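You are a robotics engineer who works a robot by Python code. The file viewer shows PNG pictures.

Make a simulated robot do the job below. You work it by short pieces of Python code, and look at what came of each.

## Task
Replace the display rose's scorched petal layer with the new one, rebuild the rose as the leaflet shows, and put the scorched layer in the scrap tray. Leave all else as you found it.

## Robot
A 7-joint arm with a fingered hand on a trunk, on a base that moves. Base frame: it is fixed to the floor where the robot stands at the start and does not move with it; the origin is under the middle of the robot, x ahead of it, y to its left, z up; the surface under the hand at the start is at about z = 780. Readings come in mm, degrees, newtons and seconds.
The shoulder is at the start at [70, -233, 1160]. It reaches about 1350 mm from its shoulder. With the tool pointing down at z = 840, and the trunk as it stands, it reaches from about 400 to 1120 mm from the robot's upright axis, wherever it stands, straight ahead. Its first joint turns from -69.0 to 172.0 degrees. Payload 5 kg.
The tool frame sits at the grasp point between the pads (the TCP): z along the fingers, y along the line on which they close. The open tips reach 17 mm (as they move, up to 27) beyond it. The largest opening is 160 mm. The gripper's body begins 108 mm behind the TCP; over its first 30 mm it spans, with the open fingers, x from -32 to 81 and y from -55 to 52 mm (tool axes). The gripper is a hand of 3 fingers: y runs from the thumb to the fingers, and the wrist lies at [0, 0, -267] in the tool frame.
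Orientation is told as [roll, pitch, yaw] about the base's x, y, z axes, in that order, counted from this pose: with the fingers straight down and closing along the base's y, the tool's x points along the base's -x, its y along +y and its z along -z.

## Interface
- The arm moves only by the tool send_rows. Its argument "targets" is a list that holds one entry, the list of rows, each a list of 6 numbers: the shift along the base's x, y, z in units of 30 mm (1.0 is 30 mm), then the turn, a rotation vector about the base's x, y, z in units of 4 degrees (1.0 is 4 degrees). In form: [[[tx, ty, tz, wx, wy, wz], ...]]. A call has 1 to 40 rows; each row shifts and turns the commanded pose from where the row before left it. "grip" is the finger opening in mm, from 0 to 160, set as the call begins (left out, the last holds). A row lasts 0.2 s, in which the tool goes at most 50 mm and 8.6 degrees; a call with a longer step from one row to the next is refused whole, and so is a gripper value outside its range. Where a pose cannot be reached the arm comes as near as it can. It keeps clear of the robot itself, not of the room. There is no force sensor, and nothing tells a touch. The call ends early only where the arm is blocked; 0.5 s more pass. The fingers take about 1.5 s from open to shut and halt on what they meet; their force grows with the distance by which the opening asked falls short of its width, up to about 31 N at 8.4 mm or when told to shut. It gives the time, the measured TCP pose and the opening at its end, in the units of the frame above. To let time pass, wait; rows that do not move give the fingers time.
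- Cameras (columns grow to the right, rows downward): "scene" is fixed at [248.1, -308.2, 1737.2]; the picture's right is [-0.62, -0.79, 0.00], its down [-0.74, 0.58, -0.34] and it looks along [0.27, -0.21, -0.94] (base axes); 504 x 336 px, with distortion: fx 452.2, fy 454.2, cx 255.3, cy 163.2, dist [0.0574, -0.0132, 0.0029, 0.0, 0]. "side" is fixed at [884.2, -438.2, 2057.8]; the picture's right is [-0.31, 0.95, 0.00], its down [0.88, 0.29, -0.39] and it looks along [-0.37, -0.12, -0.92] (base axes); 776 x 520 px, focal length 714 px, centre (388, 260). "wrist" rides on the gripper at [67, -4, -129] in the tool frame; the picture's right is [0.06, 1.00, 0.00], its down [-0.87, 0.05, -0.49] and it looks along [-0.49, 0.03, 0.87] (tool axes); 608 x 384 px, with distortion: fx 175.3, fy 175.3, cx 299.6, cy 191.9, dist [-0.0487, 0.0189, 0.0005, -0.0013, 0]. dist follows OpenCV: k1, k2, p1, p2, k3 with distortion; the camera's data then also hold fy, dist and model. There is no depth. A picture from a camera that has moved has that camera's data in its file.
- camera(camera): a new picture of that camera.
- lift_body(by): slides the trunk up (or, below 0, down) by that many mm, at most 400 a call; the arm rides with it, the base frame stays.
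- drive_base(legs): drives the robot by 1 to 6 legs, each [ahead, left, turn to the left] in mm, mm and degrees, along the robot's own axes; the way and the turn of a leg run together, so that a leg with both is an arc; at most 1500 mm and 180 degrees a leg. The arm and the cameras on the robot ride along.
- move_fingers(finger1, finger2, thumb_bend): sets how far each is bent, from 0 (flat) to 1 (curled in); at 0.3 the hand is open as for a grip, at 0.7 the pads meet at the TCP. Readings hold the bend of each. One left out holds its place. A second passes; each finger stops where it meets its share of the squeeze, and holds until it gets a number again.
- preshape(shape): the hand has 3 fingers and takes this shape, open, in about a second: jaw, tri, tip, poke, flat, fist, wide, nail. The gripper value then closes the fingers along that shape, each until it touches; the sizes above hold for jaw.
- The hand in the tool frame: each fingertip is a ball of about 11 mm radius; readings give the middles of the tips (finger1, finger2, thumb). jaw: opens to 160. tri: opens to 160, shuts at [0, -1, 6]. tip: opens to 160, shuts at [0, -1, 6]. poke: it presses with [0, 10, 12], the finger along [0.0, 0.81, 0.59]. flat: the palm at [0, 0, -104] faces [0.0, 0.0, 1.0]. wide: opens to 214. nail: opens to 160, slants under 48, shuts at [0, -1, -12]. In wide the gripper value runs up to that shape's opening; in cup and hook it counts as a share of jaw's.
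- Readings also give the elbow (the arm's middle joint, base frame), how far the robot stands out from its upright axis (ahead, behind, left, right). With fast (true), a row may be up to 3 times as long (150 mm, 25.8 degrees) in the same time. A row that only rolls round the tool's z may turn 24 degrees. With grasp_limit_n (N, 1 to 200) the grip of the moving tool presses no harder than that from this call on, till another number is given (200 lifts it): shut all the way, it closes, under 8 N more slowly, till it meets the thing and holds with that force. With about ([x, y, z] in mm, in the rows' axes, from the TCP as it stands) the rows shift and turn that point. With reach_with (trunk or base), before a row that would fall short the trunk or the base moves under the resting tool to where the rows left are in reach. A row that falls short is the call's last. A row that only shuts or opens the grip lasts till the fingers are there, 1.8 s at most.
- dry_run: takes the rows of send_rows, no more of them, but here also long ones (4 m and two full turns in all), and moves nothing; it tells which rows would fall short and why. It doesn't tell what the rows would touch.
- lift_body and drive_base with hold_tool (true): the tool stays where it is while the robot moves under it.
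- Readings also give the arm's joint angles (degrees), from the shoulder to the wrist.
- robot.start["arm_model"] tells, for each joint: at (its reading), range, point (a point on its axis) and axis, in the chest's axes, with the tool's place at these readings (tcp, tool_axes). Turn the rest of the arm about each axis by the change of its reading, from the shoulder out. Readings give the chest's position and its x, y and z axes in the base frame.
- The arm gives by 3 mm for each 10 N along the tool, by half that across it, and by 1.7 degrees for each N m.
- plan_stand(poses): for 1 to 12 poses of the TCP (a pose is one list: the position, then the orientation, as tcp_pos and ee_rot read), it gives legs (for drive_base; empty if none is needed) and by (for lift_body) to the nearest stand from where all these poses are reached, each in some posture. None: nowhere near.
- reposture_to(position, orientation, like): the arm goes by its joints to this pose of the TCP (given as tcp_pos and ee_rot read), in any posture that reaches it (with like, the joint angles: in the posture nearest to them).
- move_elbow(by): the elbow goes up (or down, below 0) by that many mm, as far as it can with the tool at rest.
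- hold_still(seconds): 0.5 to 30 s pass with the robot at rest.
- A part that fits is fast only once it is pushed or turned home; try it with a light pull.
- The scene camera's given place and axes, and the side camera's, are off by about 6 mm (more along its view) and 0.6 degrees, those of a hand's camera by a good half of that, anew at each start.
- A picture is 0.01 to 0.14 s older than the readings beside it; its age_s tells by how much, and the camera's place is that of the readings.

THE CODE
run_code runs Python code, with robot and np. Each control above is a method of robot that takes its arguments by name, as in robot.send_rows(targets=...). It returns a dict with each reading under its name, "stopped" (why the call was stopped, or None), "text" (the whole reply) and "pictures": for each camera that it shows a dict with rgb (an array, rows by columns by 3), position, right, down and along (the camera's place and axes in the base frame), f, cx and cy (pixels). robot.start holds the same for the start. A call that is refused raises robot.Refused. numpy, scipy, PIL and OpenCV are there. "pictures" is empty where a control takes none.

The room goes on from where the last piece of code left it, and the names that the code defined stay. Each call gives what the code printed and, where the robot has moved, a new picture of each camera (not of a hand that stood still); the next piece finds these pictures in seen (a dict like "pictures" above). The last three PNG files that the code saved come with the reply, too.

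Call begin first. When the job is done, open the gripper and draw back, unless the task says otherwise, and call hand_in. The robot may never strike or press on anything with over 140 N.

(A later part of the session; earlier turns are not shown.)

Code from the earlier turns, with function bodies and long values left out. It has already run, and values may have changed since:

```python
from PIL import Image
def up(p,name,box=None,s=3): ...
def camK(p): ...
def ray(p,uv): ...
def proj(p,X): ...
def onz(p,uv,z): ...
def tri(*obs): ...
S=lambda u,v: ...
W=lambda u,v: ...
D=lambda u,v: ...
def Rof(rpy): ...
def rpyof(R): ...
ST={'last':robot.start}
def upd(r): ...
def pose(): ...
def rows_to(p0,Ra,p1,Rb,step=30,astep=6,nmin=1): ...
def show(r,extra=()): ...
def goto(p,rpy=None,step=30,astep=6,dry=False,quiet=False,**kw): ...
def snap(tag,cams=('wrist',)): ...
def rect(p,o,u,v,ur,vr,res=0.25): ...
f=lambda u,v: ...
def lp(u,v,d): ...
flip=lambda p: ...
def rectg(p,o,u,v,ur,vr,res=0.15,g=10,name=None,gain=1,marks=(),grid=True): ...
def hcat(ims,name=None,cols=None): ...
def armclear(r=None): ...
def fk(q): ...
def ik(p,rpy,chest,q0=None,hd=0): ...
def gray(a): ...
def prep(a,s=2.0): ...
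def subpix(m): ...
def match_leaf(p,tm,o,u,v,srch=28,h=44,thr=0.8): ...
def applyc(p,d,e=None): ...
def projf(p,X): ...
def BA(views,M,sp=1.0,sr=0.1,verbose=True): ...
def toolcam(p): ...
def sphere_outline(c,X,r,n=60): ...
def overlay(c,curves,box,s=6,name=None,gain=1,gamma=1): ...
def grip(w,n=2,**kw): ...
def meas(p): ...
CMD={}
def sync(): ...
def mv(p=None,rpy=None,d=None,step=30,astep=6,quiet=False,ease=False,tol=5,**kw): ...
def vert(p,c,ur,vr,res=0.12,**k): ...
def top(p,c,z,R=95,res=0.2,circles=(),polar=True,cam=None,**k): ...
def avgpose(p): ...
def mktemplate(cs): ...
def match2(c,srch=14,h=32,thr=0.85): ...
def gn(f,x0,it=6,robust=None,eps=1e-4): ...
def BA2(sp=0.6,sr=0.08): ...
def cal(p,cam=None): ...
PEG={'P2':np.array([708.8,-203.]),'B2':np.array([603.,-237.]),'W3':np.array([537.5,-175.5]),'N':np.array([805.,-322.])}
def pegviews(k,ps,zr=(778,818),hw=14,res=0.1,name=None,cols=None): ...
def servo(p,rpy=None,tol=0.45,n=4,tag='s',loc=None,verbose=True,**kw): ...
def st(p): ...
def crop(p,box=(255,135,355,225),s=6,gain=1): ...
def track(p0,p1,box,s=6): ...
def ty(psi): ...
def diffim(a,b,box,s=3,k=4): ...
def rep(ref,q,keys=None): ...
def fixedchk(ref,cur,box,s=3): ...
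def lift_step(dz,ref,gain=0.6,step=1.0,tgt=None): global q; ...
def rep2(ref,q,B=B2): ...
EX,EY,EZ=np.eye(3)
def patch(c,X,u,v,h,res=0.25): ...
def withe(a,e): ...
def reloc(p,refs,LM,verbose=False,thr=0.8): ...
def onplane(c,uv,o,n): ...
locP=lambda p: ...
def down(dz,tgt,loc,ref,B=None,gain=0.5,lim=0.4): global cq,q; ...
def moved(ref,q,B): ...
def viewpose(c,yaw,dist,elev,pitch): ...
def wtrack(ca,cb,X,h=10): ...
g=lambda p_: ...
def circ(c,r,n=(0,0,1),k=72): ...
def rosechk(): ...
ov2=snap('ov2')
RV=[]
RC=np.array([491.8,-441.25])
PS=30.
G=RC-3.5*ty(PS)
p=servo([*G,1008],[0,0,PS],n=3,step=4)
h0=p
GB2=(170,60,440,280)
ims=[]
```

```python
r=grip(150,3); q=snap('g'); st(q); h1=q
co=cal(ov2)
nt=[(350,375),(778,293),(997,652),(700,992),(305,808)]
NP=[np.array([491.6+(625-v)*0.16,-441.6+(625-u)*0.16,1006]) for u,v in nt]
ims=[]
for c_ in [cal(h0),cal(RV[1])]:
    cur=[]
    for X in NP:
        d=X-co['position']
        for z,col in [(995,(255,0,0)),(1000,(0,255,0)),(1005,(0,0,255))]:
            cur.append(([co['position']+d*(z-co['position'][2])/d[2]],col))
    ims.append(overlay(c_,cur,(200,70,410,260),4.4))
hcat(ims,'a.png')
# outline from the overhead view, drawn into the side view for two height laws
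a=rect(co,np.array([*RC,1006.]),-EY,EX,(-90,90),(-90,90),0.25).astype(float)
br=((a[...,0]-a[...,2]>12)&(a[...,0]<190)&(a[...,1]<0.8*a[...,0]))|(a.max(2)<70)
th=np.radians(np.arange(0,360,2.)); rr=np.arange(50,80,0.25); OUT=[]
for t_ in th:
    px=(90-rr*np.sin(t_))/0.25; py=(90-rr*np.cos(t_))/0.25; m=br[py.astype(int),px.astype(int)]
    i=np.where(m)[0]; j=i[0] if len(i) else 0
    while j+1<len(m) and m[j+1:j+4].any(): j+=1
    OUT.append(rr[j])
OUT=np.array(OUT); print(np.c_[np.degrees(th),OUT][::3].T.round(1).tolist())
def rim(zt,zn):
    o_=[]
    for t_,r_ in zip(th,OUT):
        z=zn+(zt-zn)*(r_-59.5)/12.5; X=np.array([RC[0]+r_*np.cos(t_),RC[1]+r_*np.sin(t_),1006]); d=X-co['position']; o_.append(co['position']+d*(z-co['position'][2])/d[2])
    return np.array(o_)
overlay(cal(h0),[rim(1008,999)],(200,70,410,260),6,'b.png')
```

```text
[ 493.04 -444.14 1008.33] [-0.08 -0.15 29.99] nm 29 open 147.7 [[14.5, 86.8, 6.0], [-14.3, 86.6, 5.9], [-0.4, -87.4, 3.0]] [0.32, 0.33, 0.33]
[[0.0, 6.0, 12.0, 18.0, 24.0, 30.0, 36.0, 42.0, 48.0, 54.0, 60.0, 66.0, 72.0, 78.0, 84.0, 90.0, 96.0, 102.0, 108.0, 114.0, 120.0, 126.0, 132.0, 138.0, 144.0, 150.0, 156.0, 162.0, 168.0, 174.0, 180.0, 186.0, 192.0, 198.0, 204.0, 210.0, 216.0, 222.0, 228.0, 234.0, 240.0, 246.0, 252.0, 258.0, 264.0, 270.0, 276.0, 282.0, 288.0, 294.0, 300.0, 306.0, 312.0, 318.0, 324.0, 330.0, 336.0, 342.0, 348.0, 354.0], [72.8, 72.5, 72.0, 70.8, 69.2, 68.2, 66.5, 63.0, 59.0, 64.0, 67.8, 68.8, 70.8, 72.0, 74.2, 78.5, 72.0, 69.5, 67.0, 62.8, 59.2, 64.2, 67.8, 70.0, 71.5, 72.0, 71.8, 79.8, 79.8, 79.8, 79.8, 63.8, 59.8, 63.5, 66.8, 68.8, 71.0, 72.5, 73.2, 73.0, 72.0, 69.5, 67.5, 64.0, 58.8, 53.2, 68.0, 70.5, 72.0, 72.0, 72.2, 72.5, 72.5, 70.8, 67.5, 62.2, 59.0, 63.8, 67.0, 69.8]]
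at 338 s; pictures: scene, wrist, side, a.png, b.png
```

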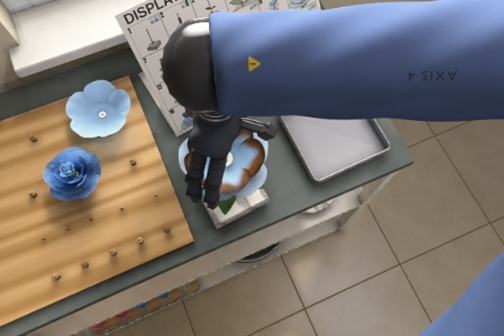

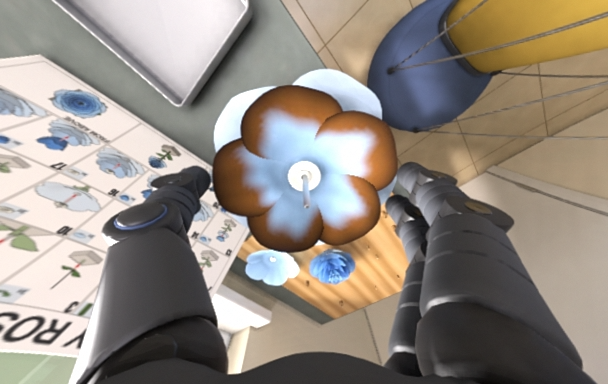

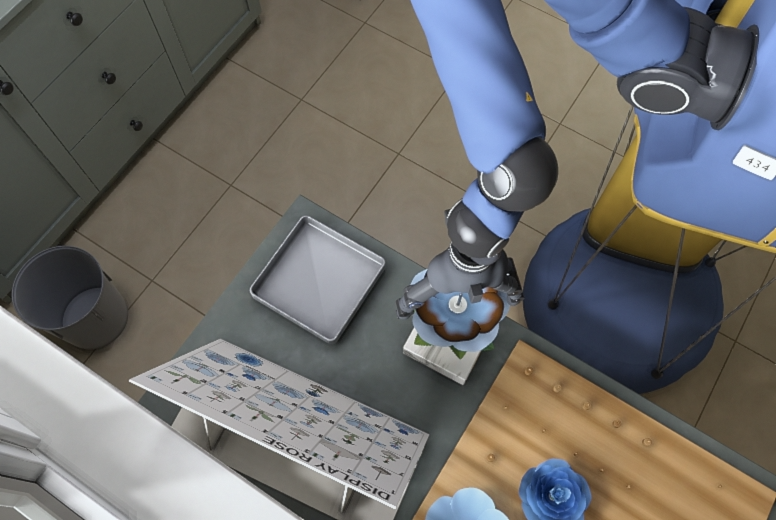

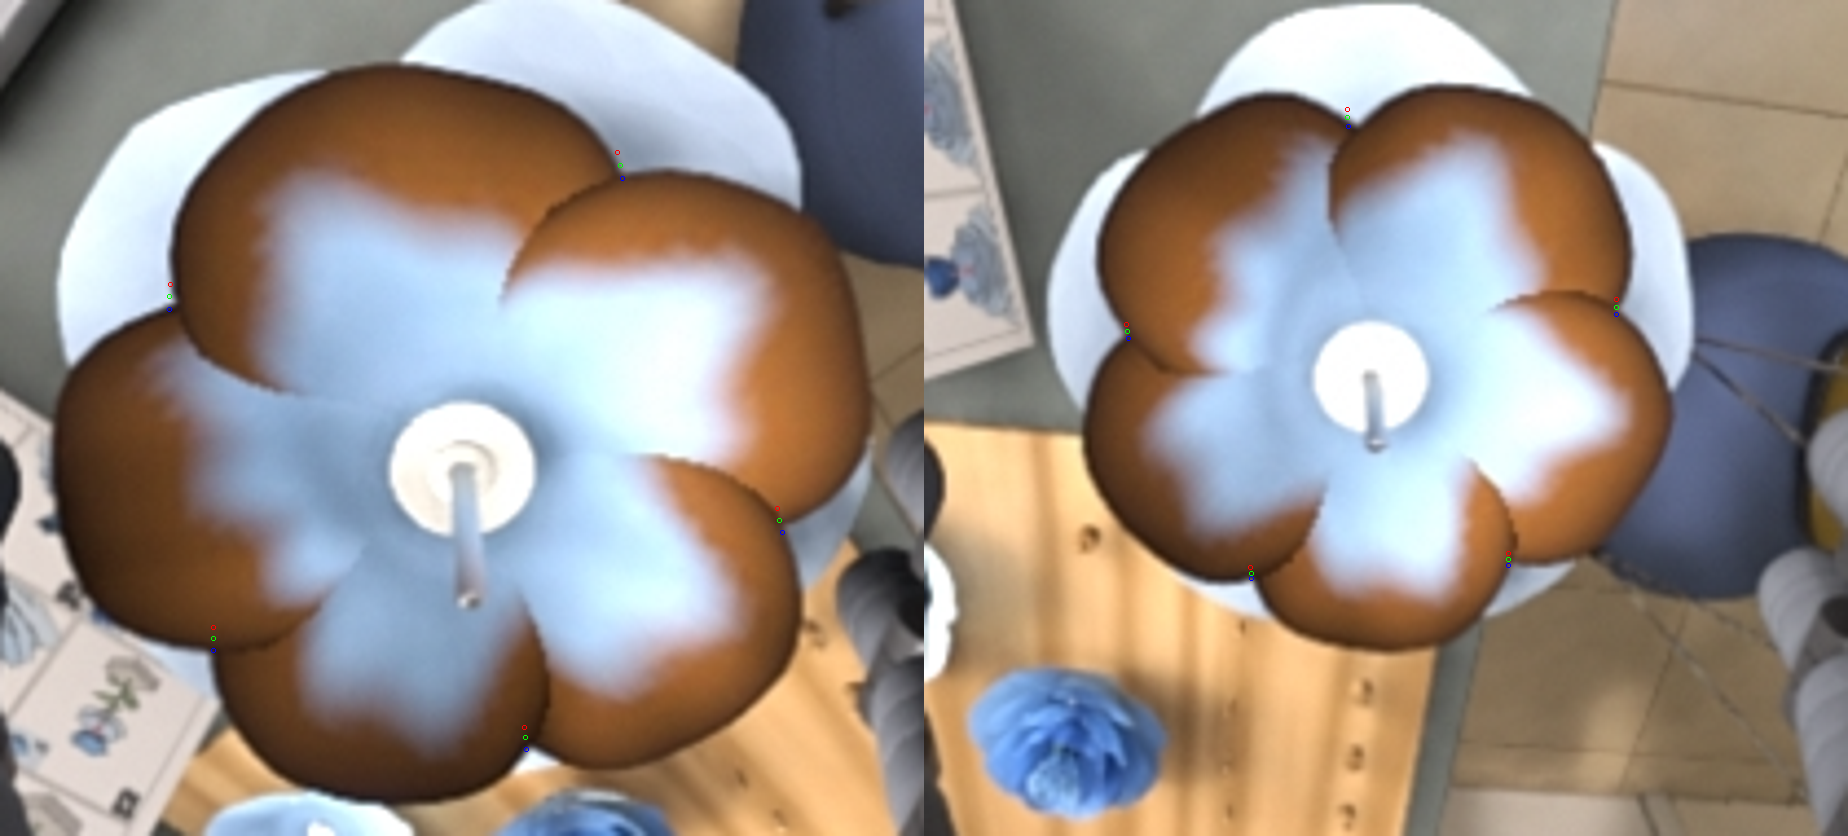

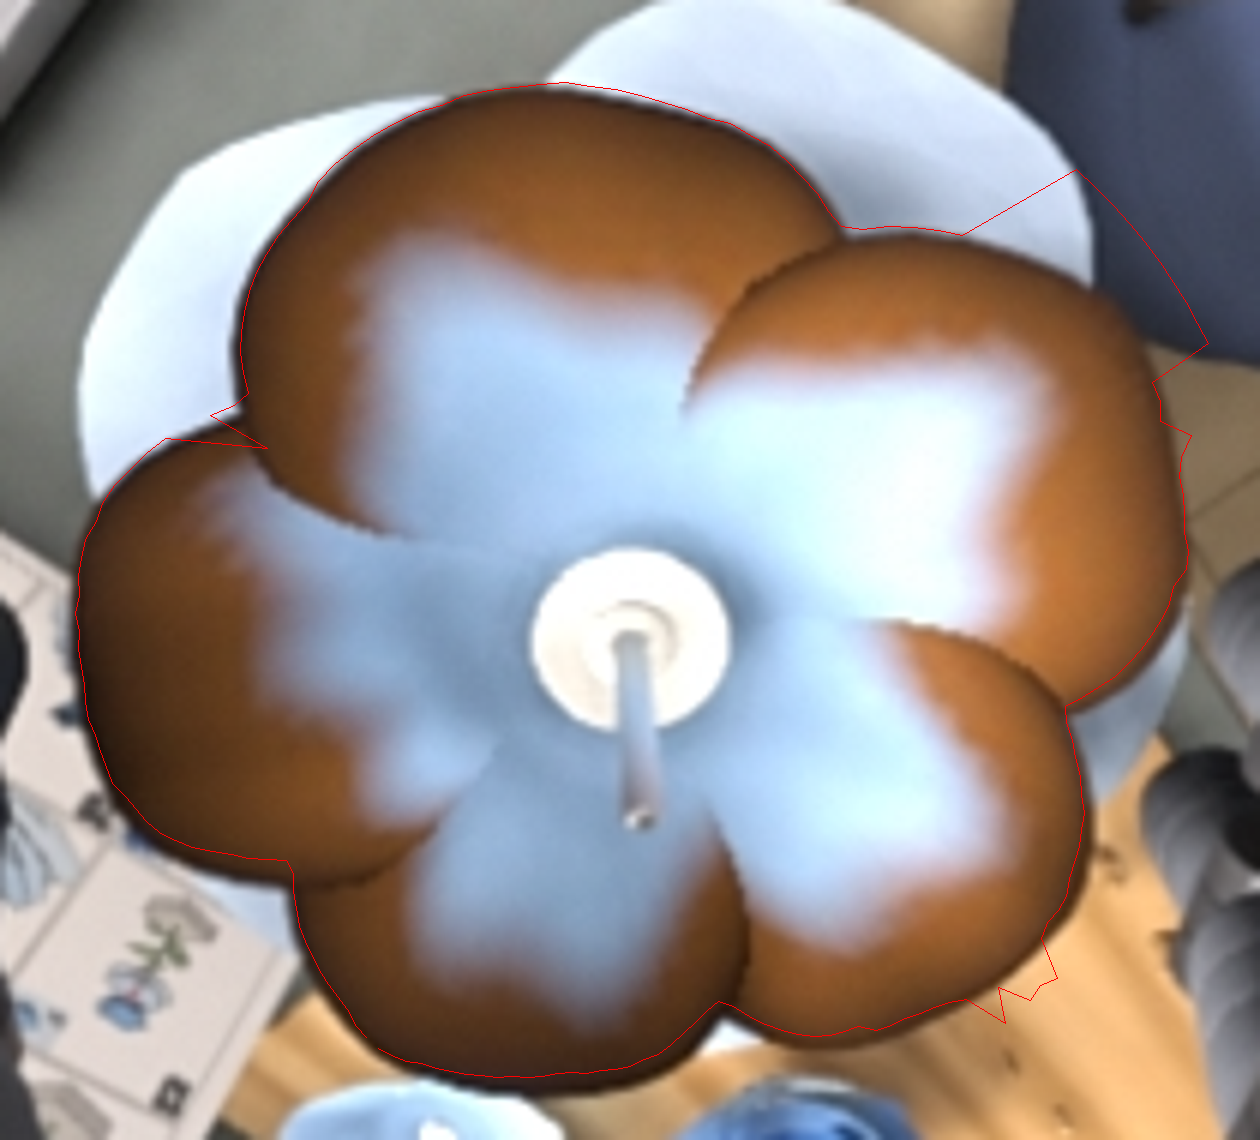

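```python
G=RC-6.5*ty(PS)
p=servo([*G,1009],[0,0,PS],n=3,step=4); h0=p
cam0=cal(h0)
def pbox(c,X,h=7):
    u,v=projf(c,np.array(X,float)[None])[0]; return (int(u-h),int(v-h),int(u+h),int(v+h))
BS={'n%d'%i:pbox(cam0,[X[0],X[1],1005]) for i,X in enumerate(NP) if i!=4}; BS['w']=pbox(cam0,[*RC,986],18)
ims=[]
for w in [138,134,130,126,122]:
    r=grip(w,3,grasp_limit_n=4); q=snap('g'); print(w,r['opening'],r['fingertips']); rep2(h0,q,BS); ims.append(diffim(h0,q,GB2,2.2))
    if r['opening']>w+2: break
hcat(ims,'a.png',3)
```

```text
at [ 493.03 -444.13 1008.34] [-0.08 -0.15 29.99] e [ 2.02 -2.75  0.66] nm 25
  at [ 495.93 -446.5  1009.01] [-0.02 -0.1  29.95] e [-0.88 -0.38 -0.01] nm 31
  at [ 494.62 -447.41 1008.19] [ 0.48  0.12 29.97] e [0.43 0.53 0.81] nm 31
  at [ 493.77 -446.18 1009.6 ] [-0.17 -0.17 29.99] e [ 1.28 -0.7  -0.6 ] nm 25
138 136.9 [[14.1, 79.3, 5.1], [-15.0, 79.7, 6.8], [-0.5, -81.0, 5.0]]
{'n0': [0.52, -0.23, 1.0], 'n1': [0.47, -0.18, 1.0], 'n2': [0.64, -0.23, 1.0], 'n3': [0.62, -0.23, 1.0], 'w': [0.44, -0.16, 0.99]}
134 134.3 [[14.7, 78.5, 7.4], [-15.1, 78.0, 7.2], [0.2, -77.6, 4.9]]
{'n0': [0.61, -0.05, 1.0], 'n1': [0.74, -0.31, 1.0], 'n2': [1.55, -0.49, 1.0], 'n3': [1.9, 0.24, 1.0], 'w': [0.97, -0.09, 0.99]}
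130 128.0 [[14.4, 75.2, 6.7], [-14.5, 74.9, 5.4], [-0.1, -75.4, 4.8]]
{'n0': [0.54, 0.65, 0.99], 'n1': [0.36, 0.26, 1.0], 'n2': [2.91, -0.99, 1.0], 'n3': None, 'w': [1.36, 0.3, 0.98]}
126 127.7 [[15.5, 73.3, 6.2], [-15.0, 73.6, 6.5], [-0.1, -74.2, 5.9]]
{'n0': [0.1, 0.12, 1.0], 'n1': [0.08, -0.47, 1.0], 'n2': [3.03, -1.53, 1.0], 'n3': None, 'w': [1.34, -0.03, 0.98]}
122 128.5 [[15.6, 74.5, 7.1], [-15.0, 73.6, 6.5], [-0.1, -74.2, 5.9]]
{'n0': [-0.03, -0.01, 1.0], 'n1': [0.14, -0.55, 1.0], 'n2': [3.18, -1.87, 1.0], 'n3': None, 'w': [1.29, -0.18, 0.98]}
at 345 s; pictures: scene, wrist, side, a.png
```

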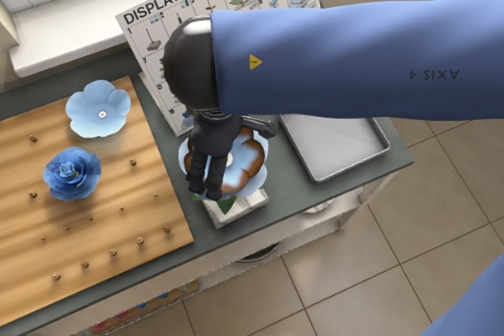

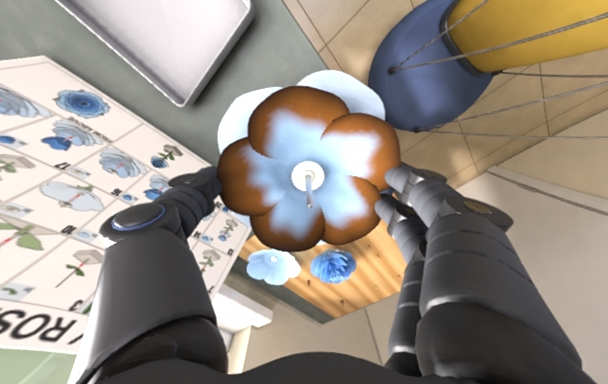

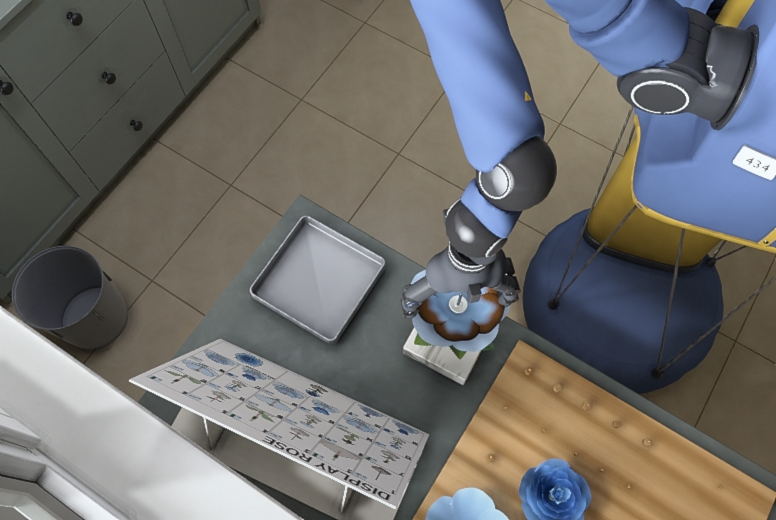

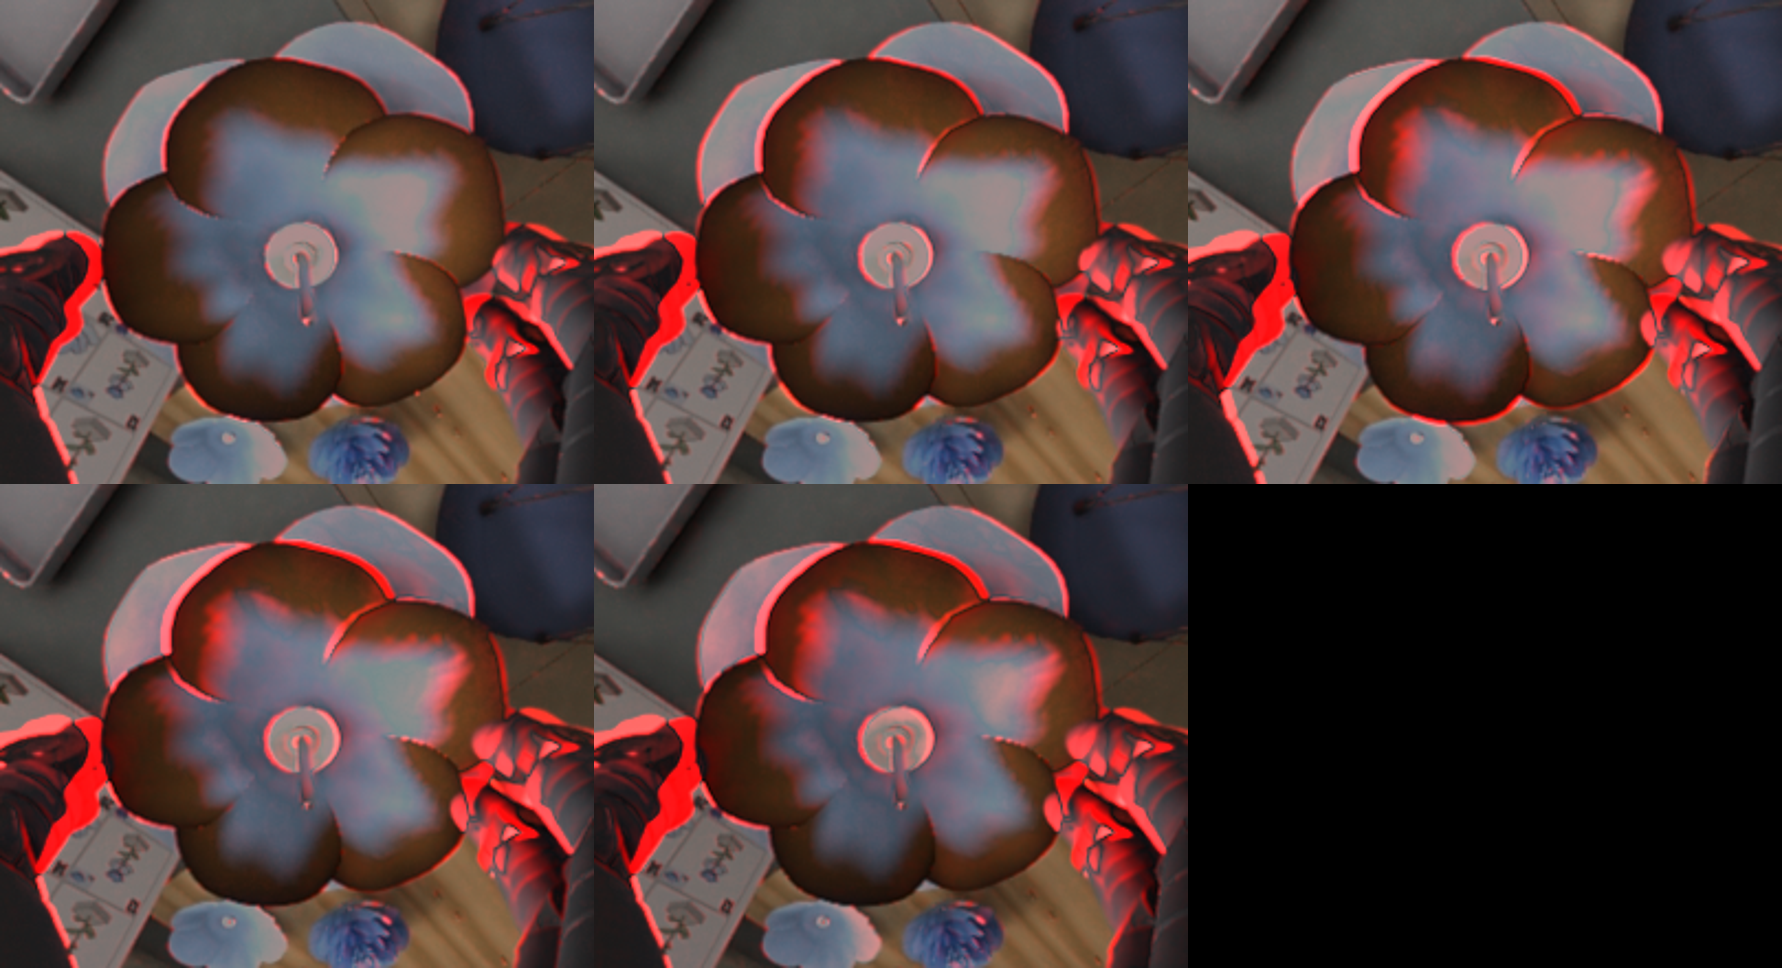

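```python
r=grip(0,4,grasp_limit_n=7); q=snap('g'); cq=cal(q); st(q); hS=q
base_lag=(CMD['p']-cq['T'])[2]; GT=cq['T'][:2].copy(); print(CMD['p']-cq['T'])
BS2={'w':pbox(cam0,[*RC,986],18),'p1':(335,140,375,180),'p2':(255,105,300,150),'p3':(235,170,270,205)}
for dz in [4,6,8,10,10,10,10,10]:
    e=np.clip((GT-cq['T'][:2])*0.5,-.5,.5)
    mv(d=[e[0],e[1],dz],step=2,quiet=True,tol=9); q=snap('d'); cq=cal(q); lag=(CMD['p']-cq['T'])[2]-base_lag
    print(cq['T'],'lag',round(lag,1),ST['last']['opening']); rep2(hS,q,BS2)
    if lag>2.3: break
hcat([crop(hS,GB2,3),crop(q,GB2,3)],'a.png')
```

```text
[ 494.04 -446.55 1009.76] [-0.13 -0.19 30.  ] nm 29 open 125.7 [[15.5, 73.6, 5.5], [-14.7, 73.3, 7.0], [-0.2, -72.6, 4.8]] [0.38, 0.39, 0.39]
[ 0.17 -2.38 -2.29]
[ 493.94 -446.75 1013.44] lag 0.3 125.8
{'w': [0.08, 0.38, 0.99], 'p1': [0.0, 0.18, 1.0], 'p2': [0.0, 0.17, 1.0], 'p3': [0.02, 0.27, 1.0]}
[ 493.94 -447.41 1020.1 ] lag -0.3 125.8
{'w': [0.34, 0.76, 0.97], 'p1': [0.54, 0.51, 0.99], 'p2': [0.49, 0.28, 1.0], 'p3': [0.14, 0.46, 1.0]}
[ 494.77 -445.79 1026.93] lag 0.8 125.7
{'w': [0.08, -0.07, 0.99], 'p1': [0.24, -0.01, 0.99], 'p2': [0.07, -0.44, 1.0], 'p3': [-0.12, -0.3, 1.0]}
[ 493.93 -447.24 1037.95] lag -0.2 125.0
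{'w': [0.09, 0.89, 0.96], 'p1': [-0.15, 0.47, 0.99], 'p2': [0.29, -0.15, 1.0], 'p3': [-0.22, 0.32, 1.0]}
[ 493.99 -446.48 1048.05] lag -0.3 124.9
{'w': [-0.05, 0.26, 0.93], 'p1': [-0.52, 0.21, 0.99], 'p2': [0.03, -0.54, 1.0], 'p3': [-0.34, -0.07, 1.0]}
[ 493.76 -446.48 1058.99] lag -1.2 124.9
{'w': [-0.05, 0.38, 0.89], 'p1': [-0.8, 0.22, 0.99], 'p2': [-0.04, -0.59, 1.0], 'p3': [-0.51, -0.08, 1.0]}
[ 494.07 -445.7  1068.76] lag -1.0 124.9
{'w': [-0.01, 0.24, 0.91], 'p1': [-1.26, 0.08, 0.99], 'p2': [-0.04, -0.58, 1.0], 'p3': [-0.4, -0.21, 1.0]}
[ 493.67 -446.74 1078.48] lag -0.7 124.9
{'w': [-0.01, 0.23, 0.91], 'p1': [-1.29, 0.09, 0.99], 'p2': [-0.09, -0.57, 1.0], 'p3': [-0.47, -0.19, 1.0]}
at 357 s; pictures: scene, wrist, side, a.png
```

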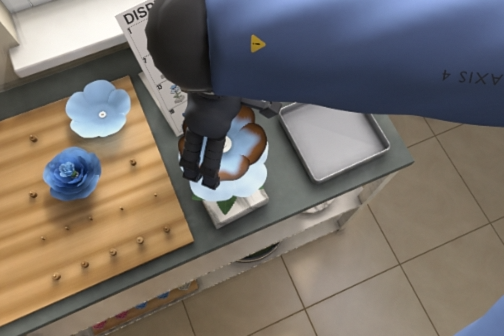

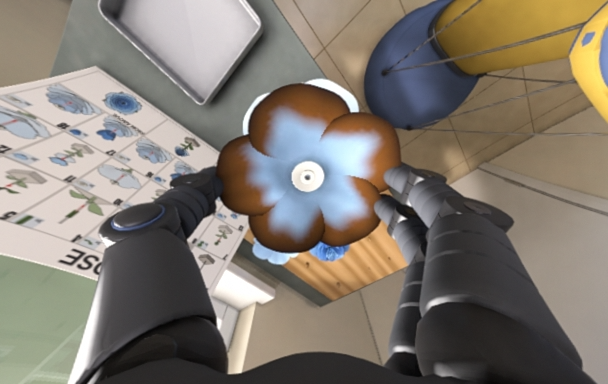

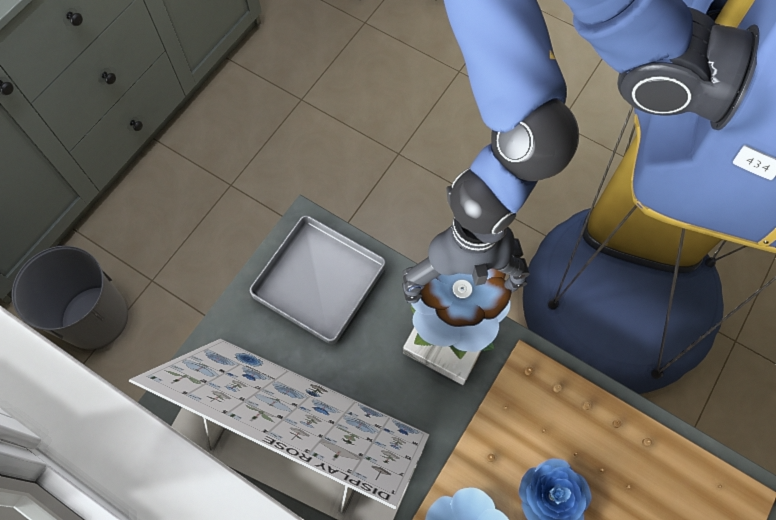

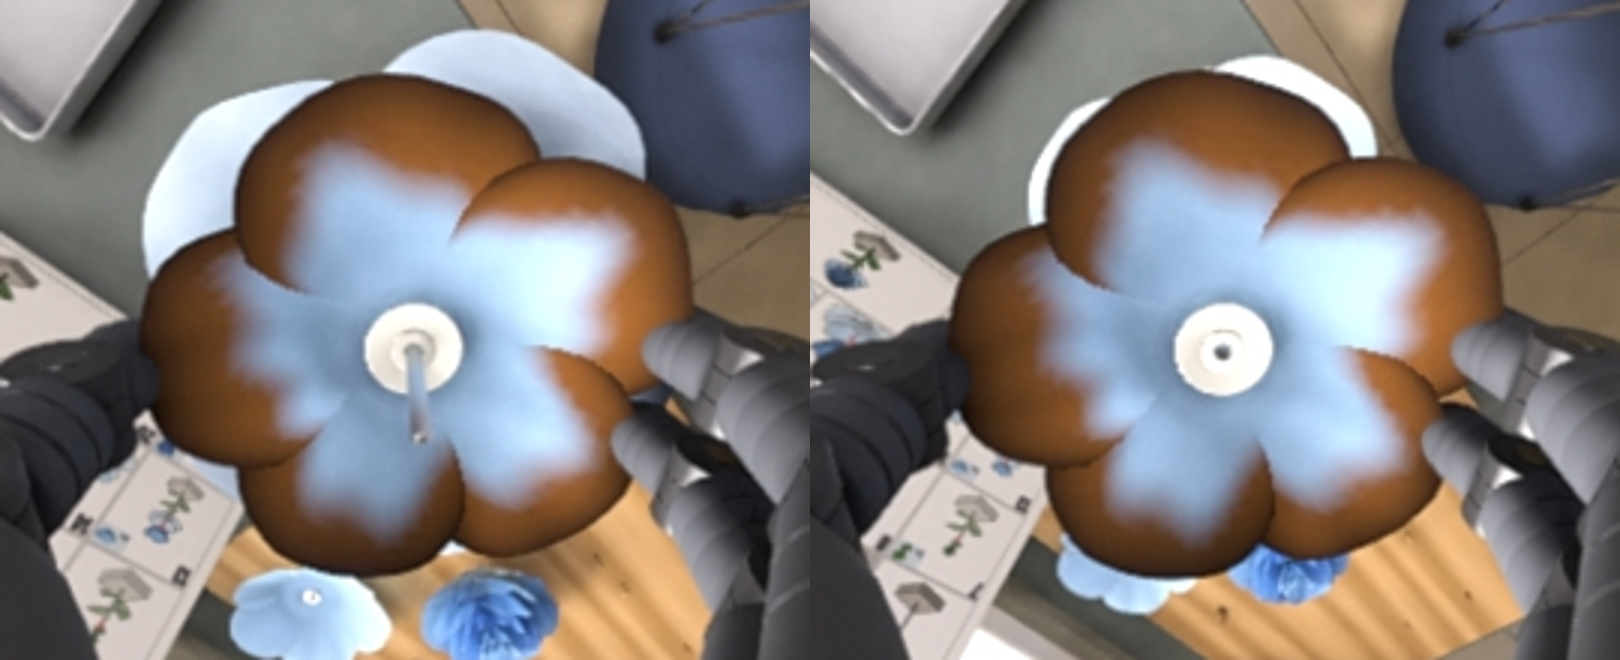

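```python
HS=RC-np.array([493.95,-446.5]); print(HS)
tS=toolcam(q); hole=onz({**tS,'position':tS['position']},(307.5,177.2),22.4); print(hole, cq['Rt']@hole)
Sheld=q
mv(d=[0,0,15],step=5,quiet=True)
mv([600,-150,1060],step=8,ease=True); qq=snap('l1v'); L1view=qq
mv([615,-130,920],step=6,ease=True); qa=snap('w3a'); st(qa); rep2(Sheld,qa,BS2); print(armclear())
im,u=vert(qa,PEG['W3'],(-14,14),(770,830),0.08,g=5); print(u,cal(qa)['position'])
hcat([im,rectg(cal(qa),[*PEG['W3'],800],-EY,EX,(-14,14),(-14,14),0.04,g=2,marks=[(0,0,6)],grid=False)],'a.png')
```

```text
[-2.15  5.25]
[-0.18  5.88 22.4 ] [ -2.7    5.18 -22.41]
t 366.4 cmd [ 600. -150. 1060.] err [-1.1  1.3  3.5] [0.48 0.28 0.07] open 124.9 J [-39.9, 145.6, 60.7, 124.1, -68.9, 33.6, 55.5]
t 374.3 cmd [ 615. -130.  920.] err [0.  2.5 3.4] [0.48 0.28 0.07] open 125.2 J [-55.5, 146.9, 62.4, 125.3, -67.7, 18.5, 58.9]
[ 614.96 -127.34  923.12] [-0.09 -0.15 30.02] nm 0 open 125.2 [[14.9, 73.4, 7.3], [-14.9, 72.6, 7.2], [-0.2, -72.6, 4.8]] [0.39, 0.39, 0.39]
{'w': [-0.16, -0.52, 0.96], 'p1': [1.25, -0.18, 0.97], 'p2': [0.43, -1.84, 0.99], 'p3': [0.1, -0.89, 0.99]}
246
[-0.36  0.93  0.  ] [ 561.84 -164.84 1044.73]
at 374 s; pictures: scene, wrist, side, a.png
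```

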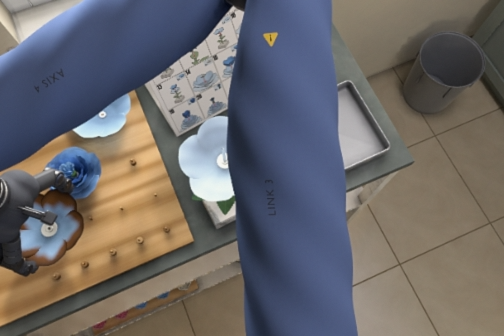

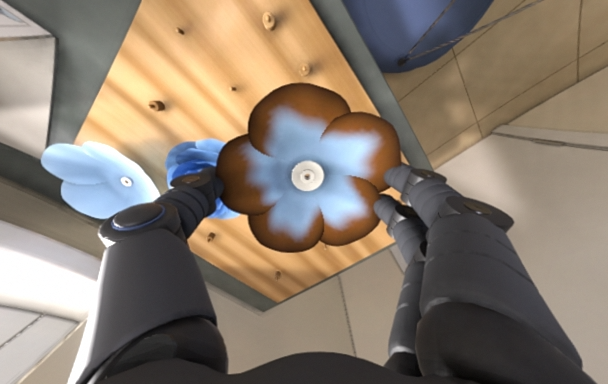

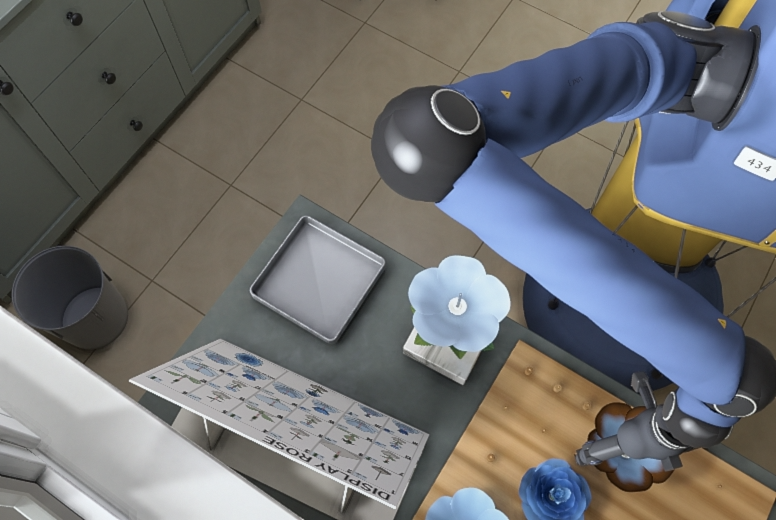

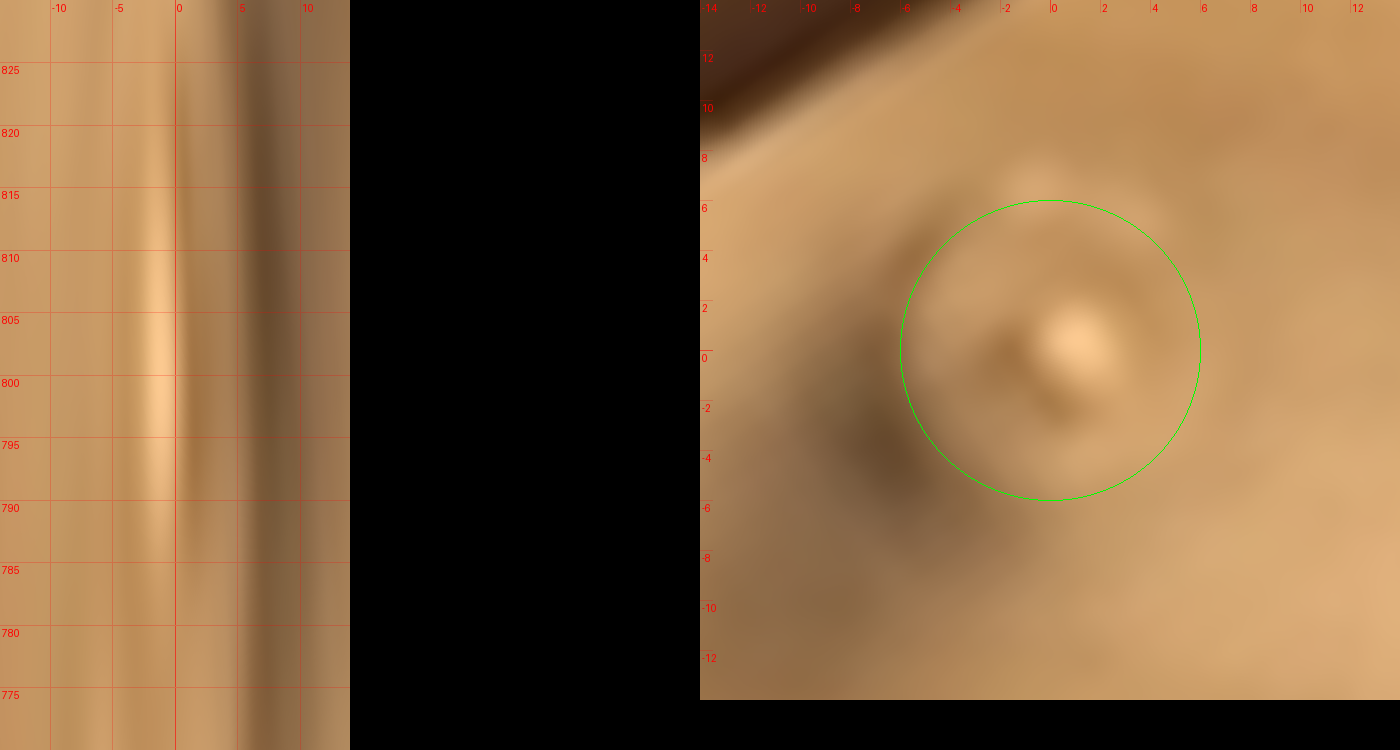

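```python
PEG['W3']=np.array([535.9,-175.0])
TW=PEG['W3']-HS
off=CMD['p']-cal(qa)['T']
mv([TW[0]+off[0],TW[1]+off[1],860+off[2]],step=5,ease=True); q=snap('w3b'); cq=cal(q); st(q); rep2(Sheld,q,BS2); print(armclear())
hcat([crop(Sheld,GB2,3.3),crop(q,GB2,3.3)],'a.png')
diffim(Sheld,q,GB2,4).save('b.png')
```

```text
t 382.0 cmd [ 538.09 -182.91  856.88] err [0.21 2.51 3.82] [0.48 0.28 0.07] open 124.8 J [-58.0, 140.3, 59.2, 136.4, -66.6, 9.7, 62.2]
[ 538.3  -179.69  860.61] [-0.03 -0.23 30.03] nm 0 open 124.8 [[15.1, 72.5, 6.3], [-14.9, 72.6, 7.2], [-0.2, -72.6, 4.8]] [0.39, 0.39, 0.39]
{'w': [-0.26, -0.55, 0.94], 'p1': [0.39, 0.03, 0.97], 'p2': [0.41, -2.05, 0.99], 'p3': [-0.67, -1.46, 0.99]}
165
at 382 s; pictures: scene, wrist, side, a.png, b.png
```

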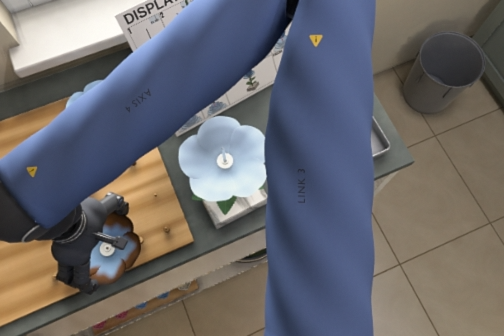

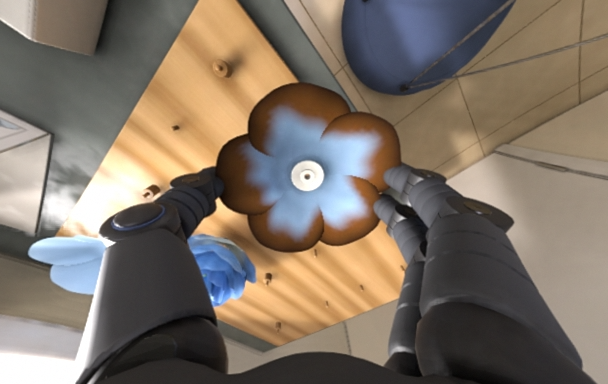

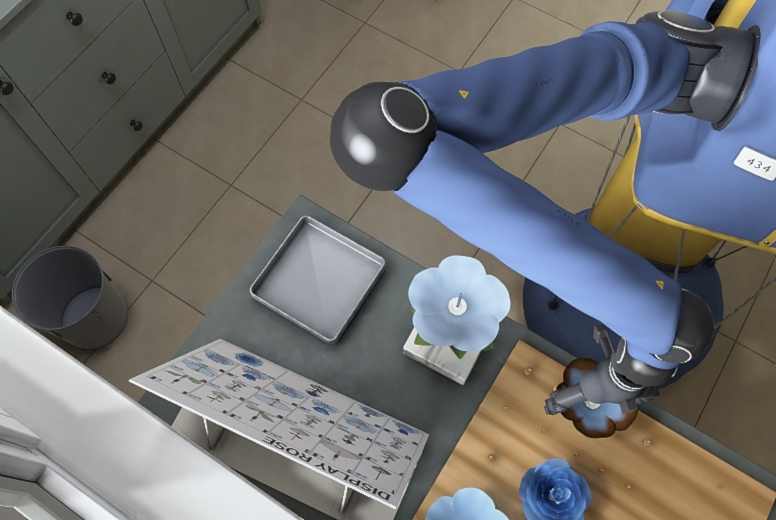

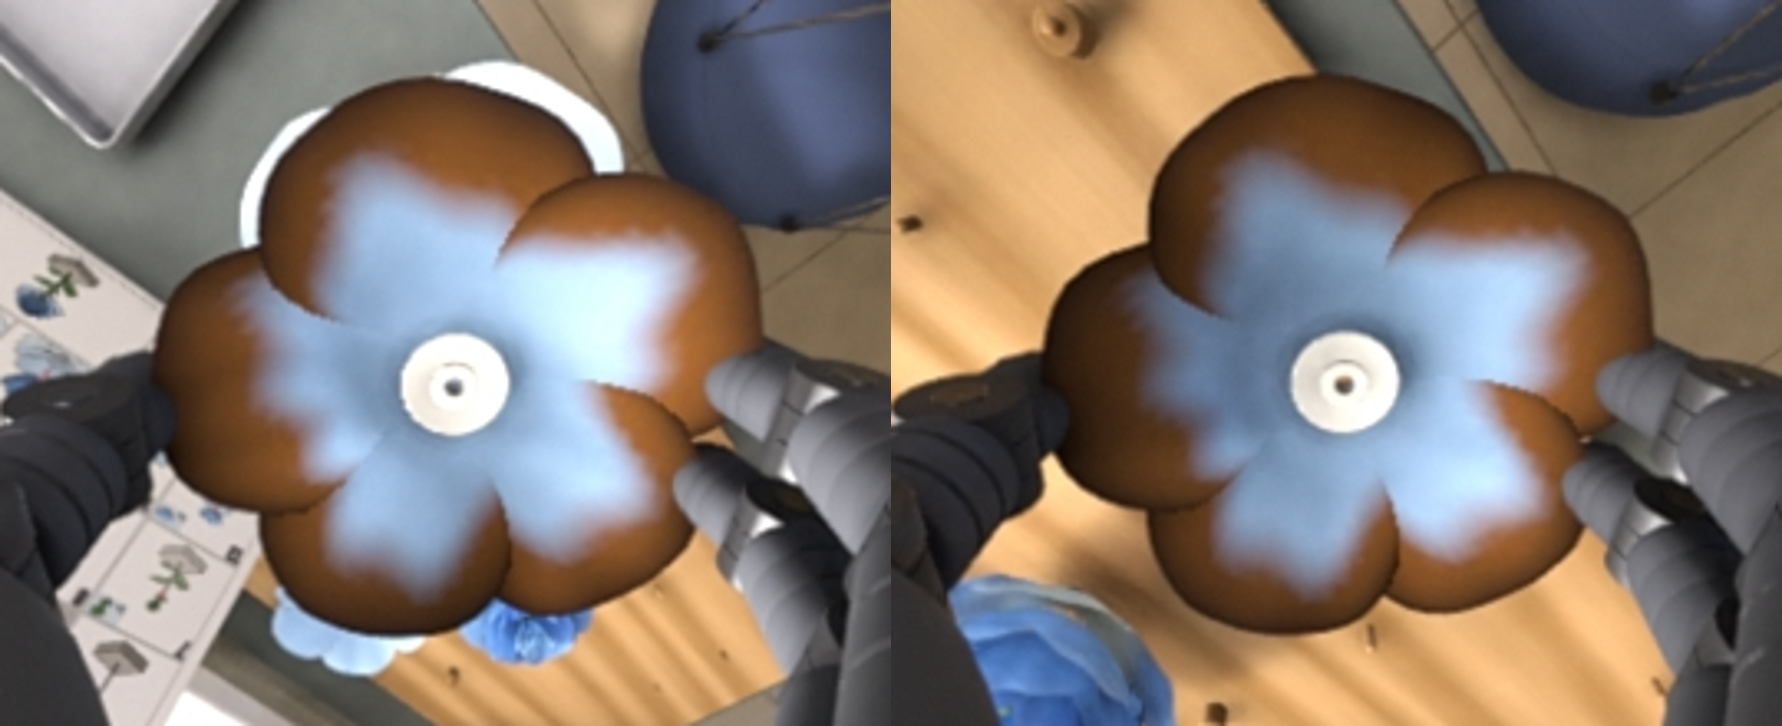

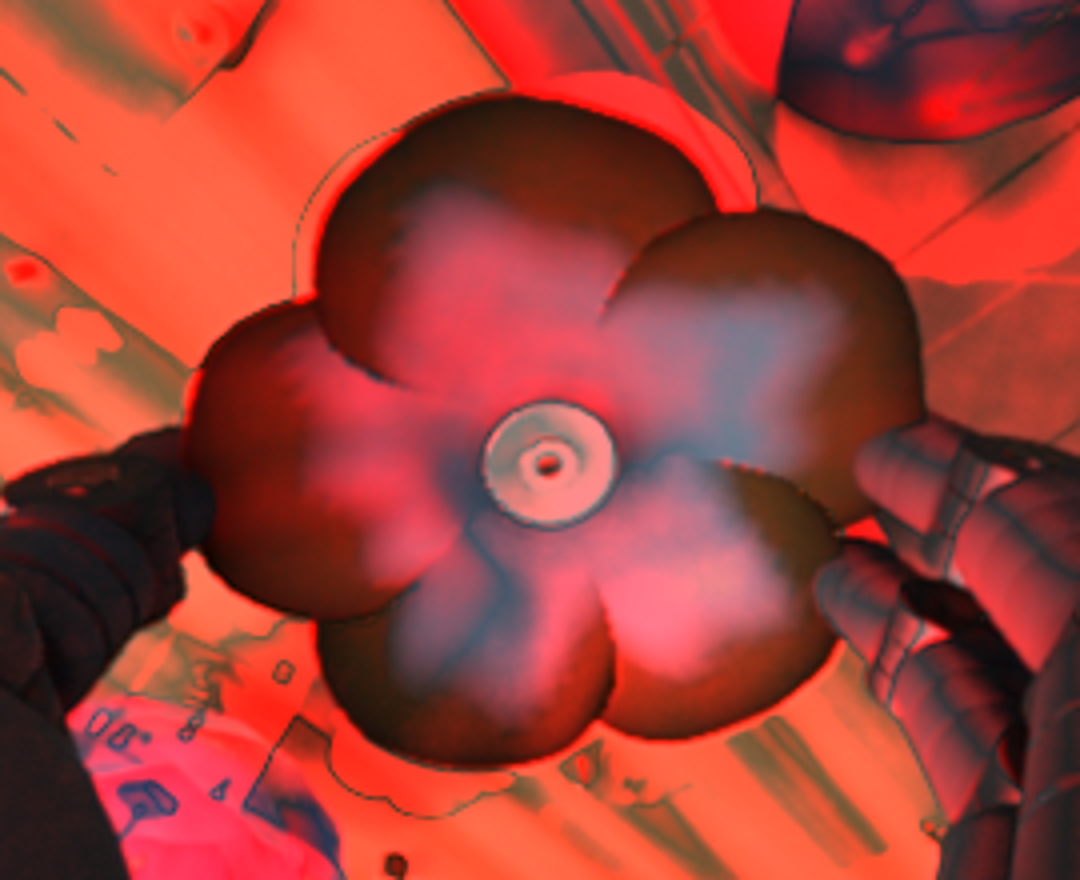

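```python
import inspect
ps=snap('c0',('wrist','side','scene'))
q=ps['wrist']; st(q); cq=cal(q)
print(BS2,GB2, TW, HS, PEG)
rep2(Sheld,q,BS2)
Image.fromarray(q['rgb']).resize((1216,768),Image.BICUBIC).save('a.png')
Image.fromarray(ps['side']['rgb']).resize((1552,1040),Image.BICUBIC).save('b.png')
```

```text
[ 538.3  -179.69  860.61] [-0.03 -0.23 30.03] nm 0 open 124.8 [[15.1, 72.5, 6.3], [-14.9, 72.6, 7.2], [-0.2, -72.6, 4.8]] [0.39, 0.39, 0.39]
{'w': (288, 159, 324, 195), 'p1': (335, 140, 375, 180), 'p2': (255, 105, 300, 150), 'p3': (235, 170, 270, 205)} (170, 60, 440, 280) [ 538.05 -180.25] [-2.15  5.25] {'P2': array([ 709.  , -204.55]), 'B2': array([ 601.5 , -237.85]), 'W3': array([ 535.9, -175. ]), 'N': array([ 807.76, -324.7 ])}
{'w': [-0.28, -0.56, 0.94], 'p1': [0.43, 0.03, 0.97], 'p2': [0.42, -2.04, 0.99], 'p3': [-0.67, -1.41, 0.99]}
at 382 s; pictures: a.png, b.png
```

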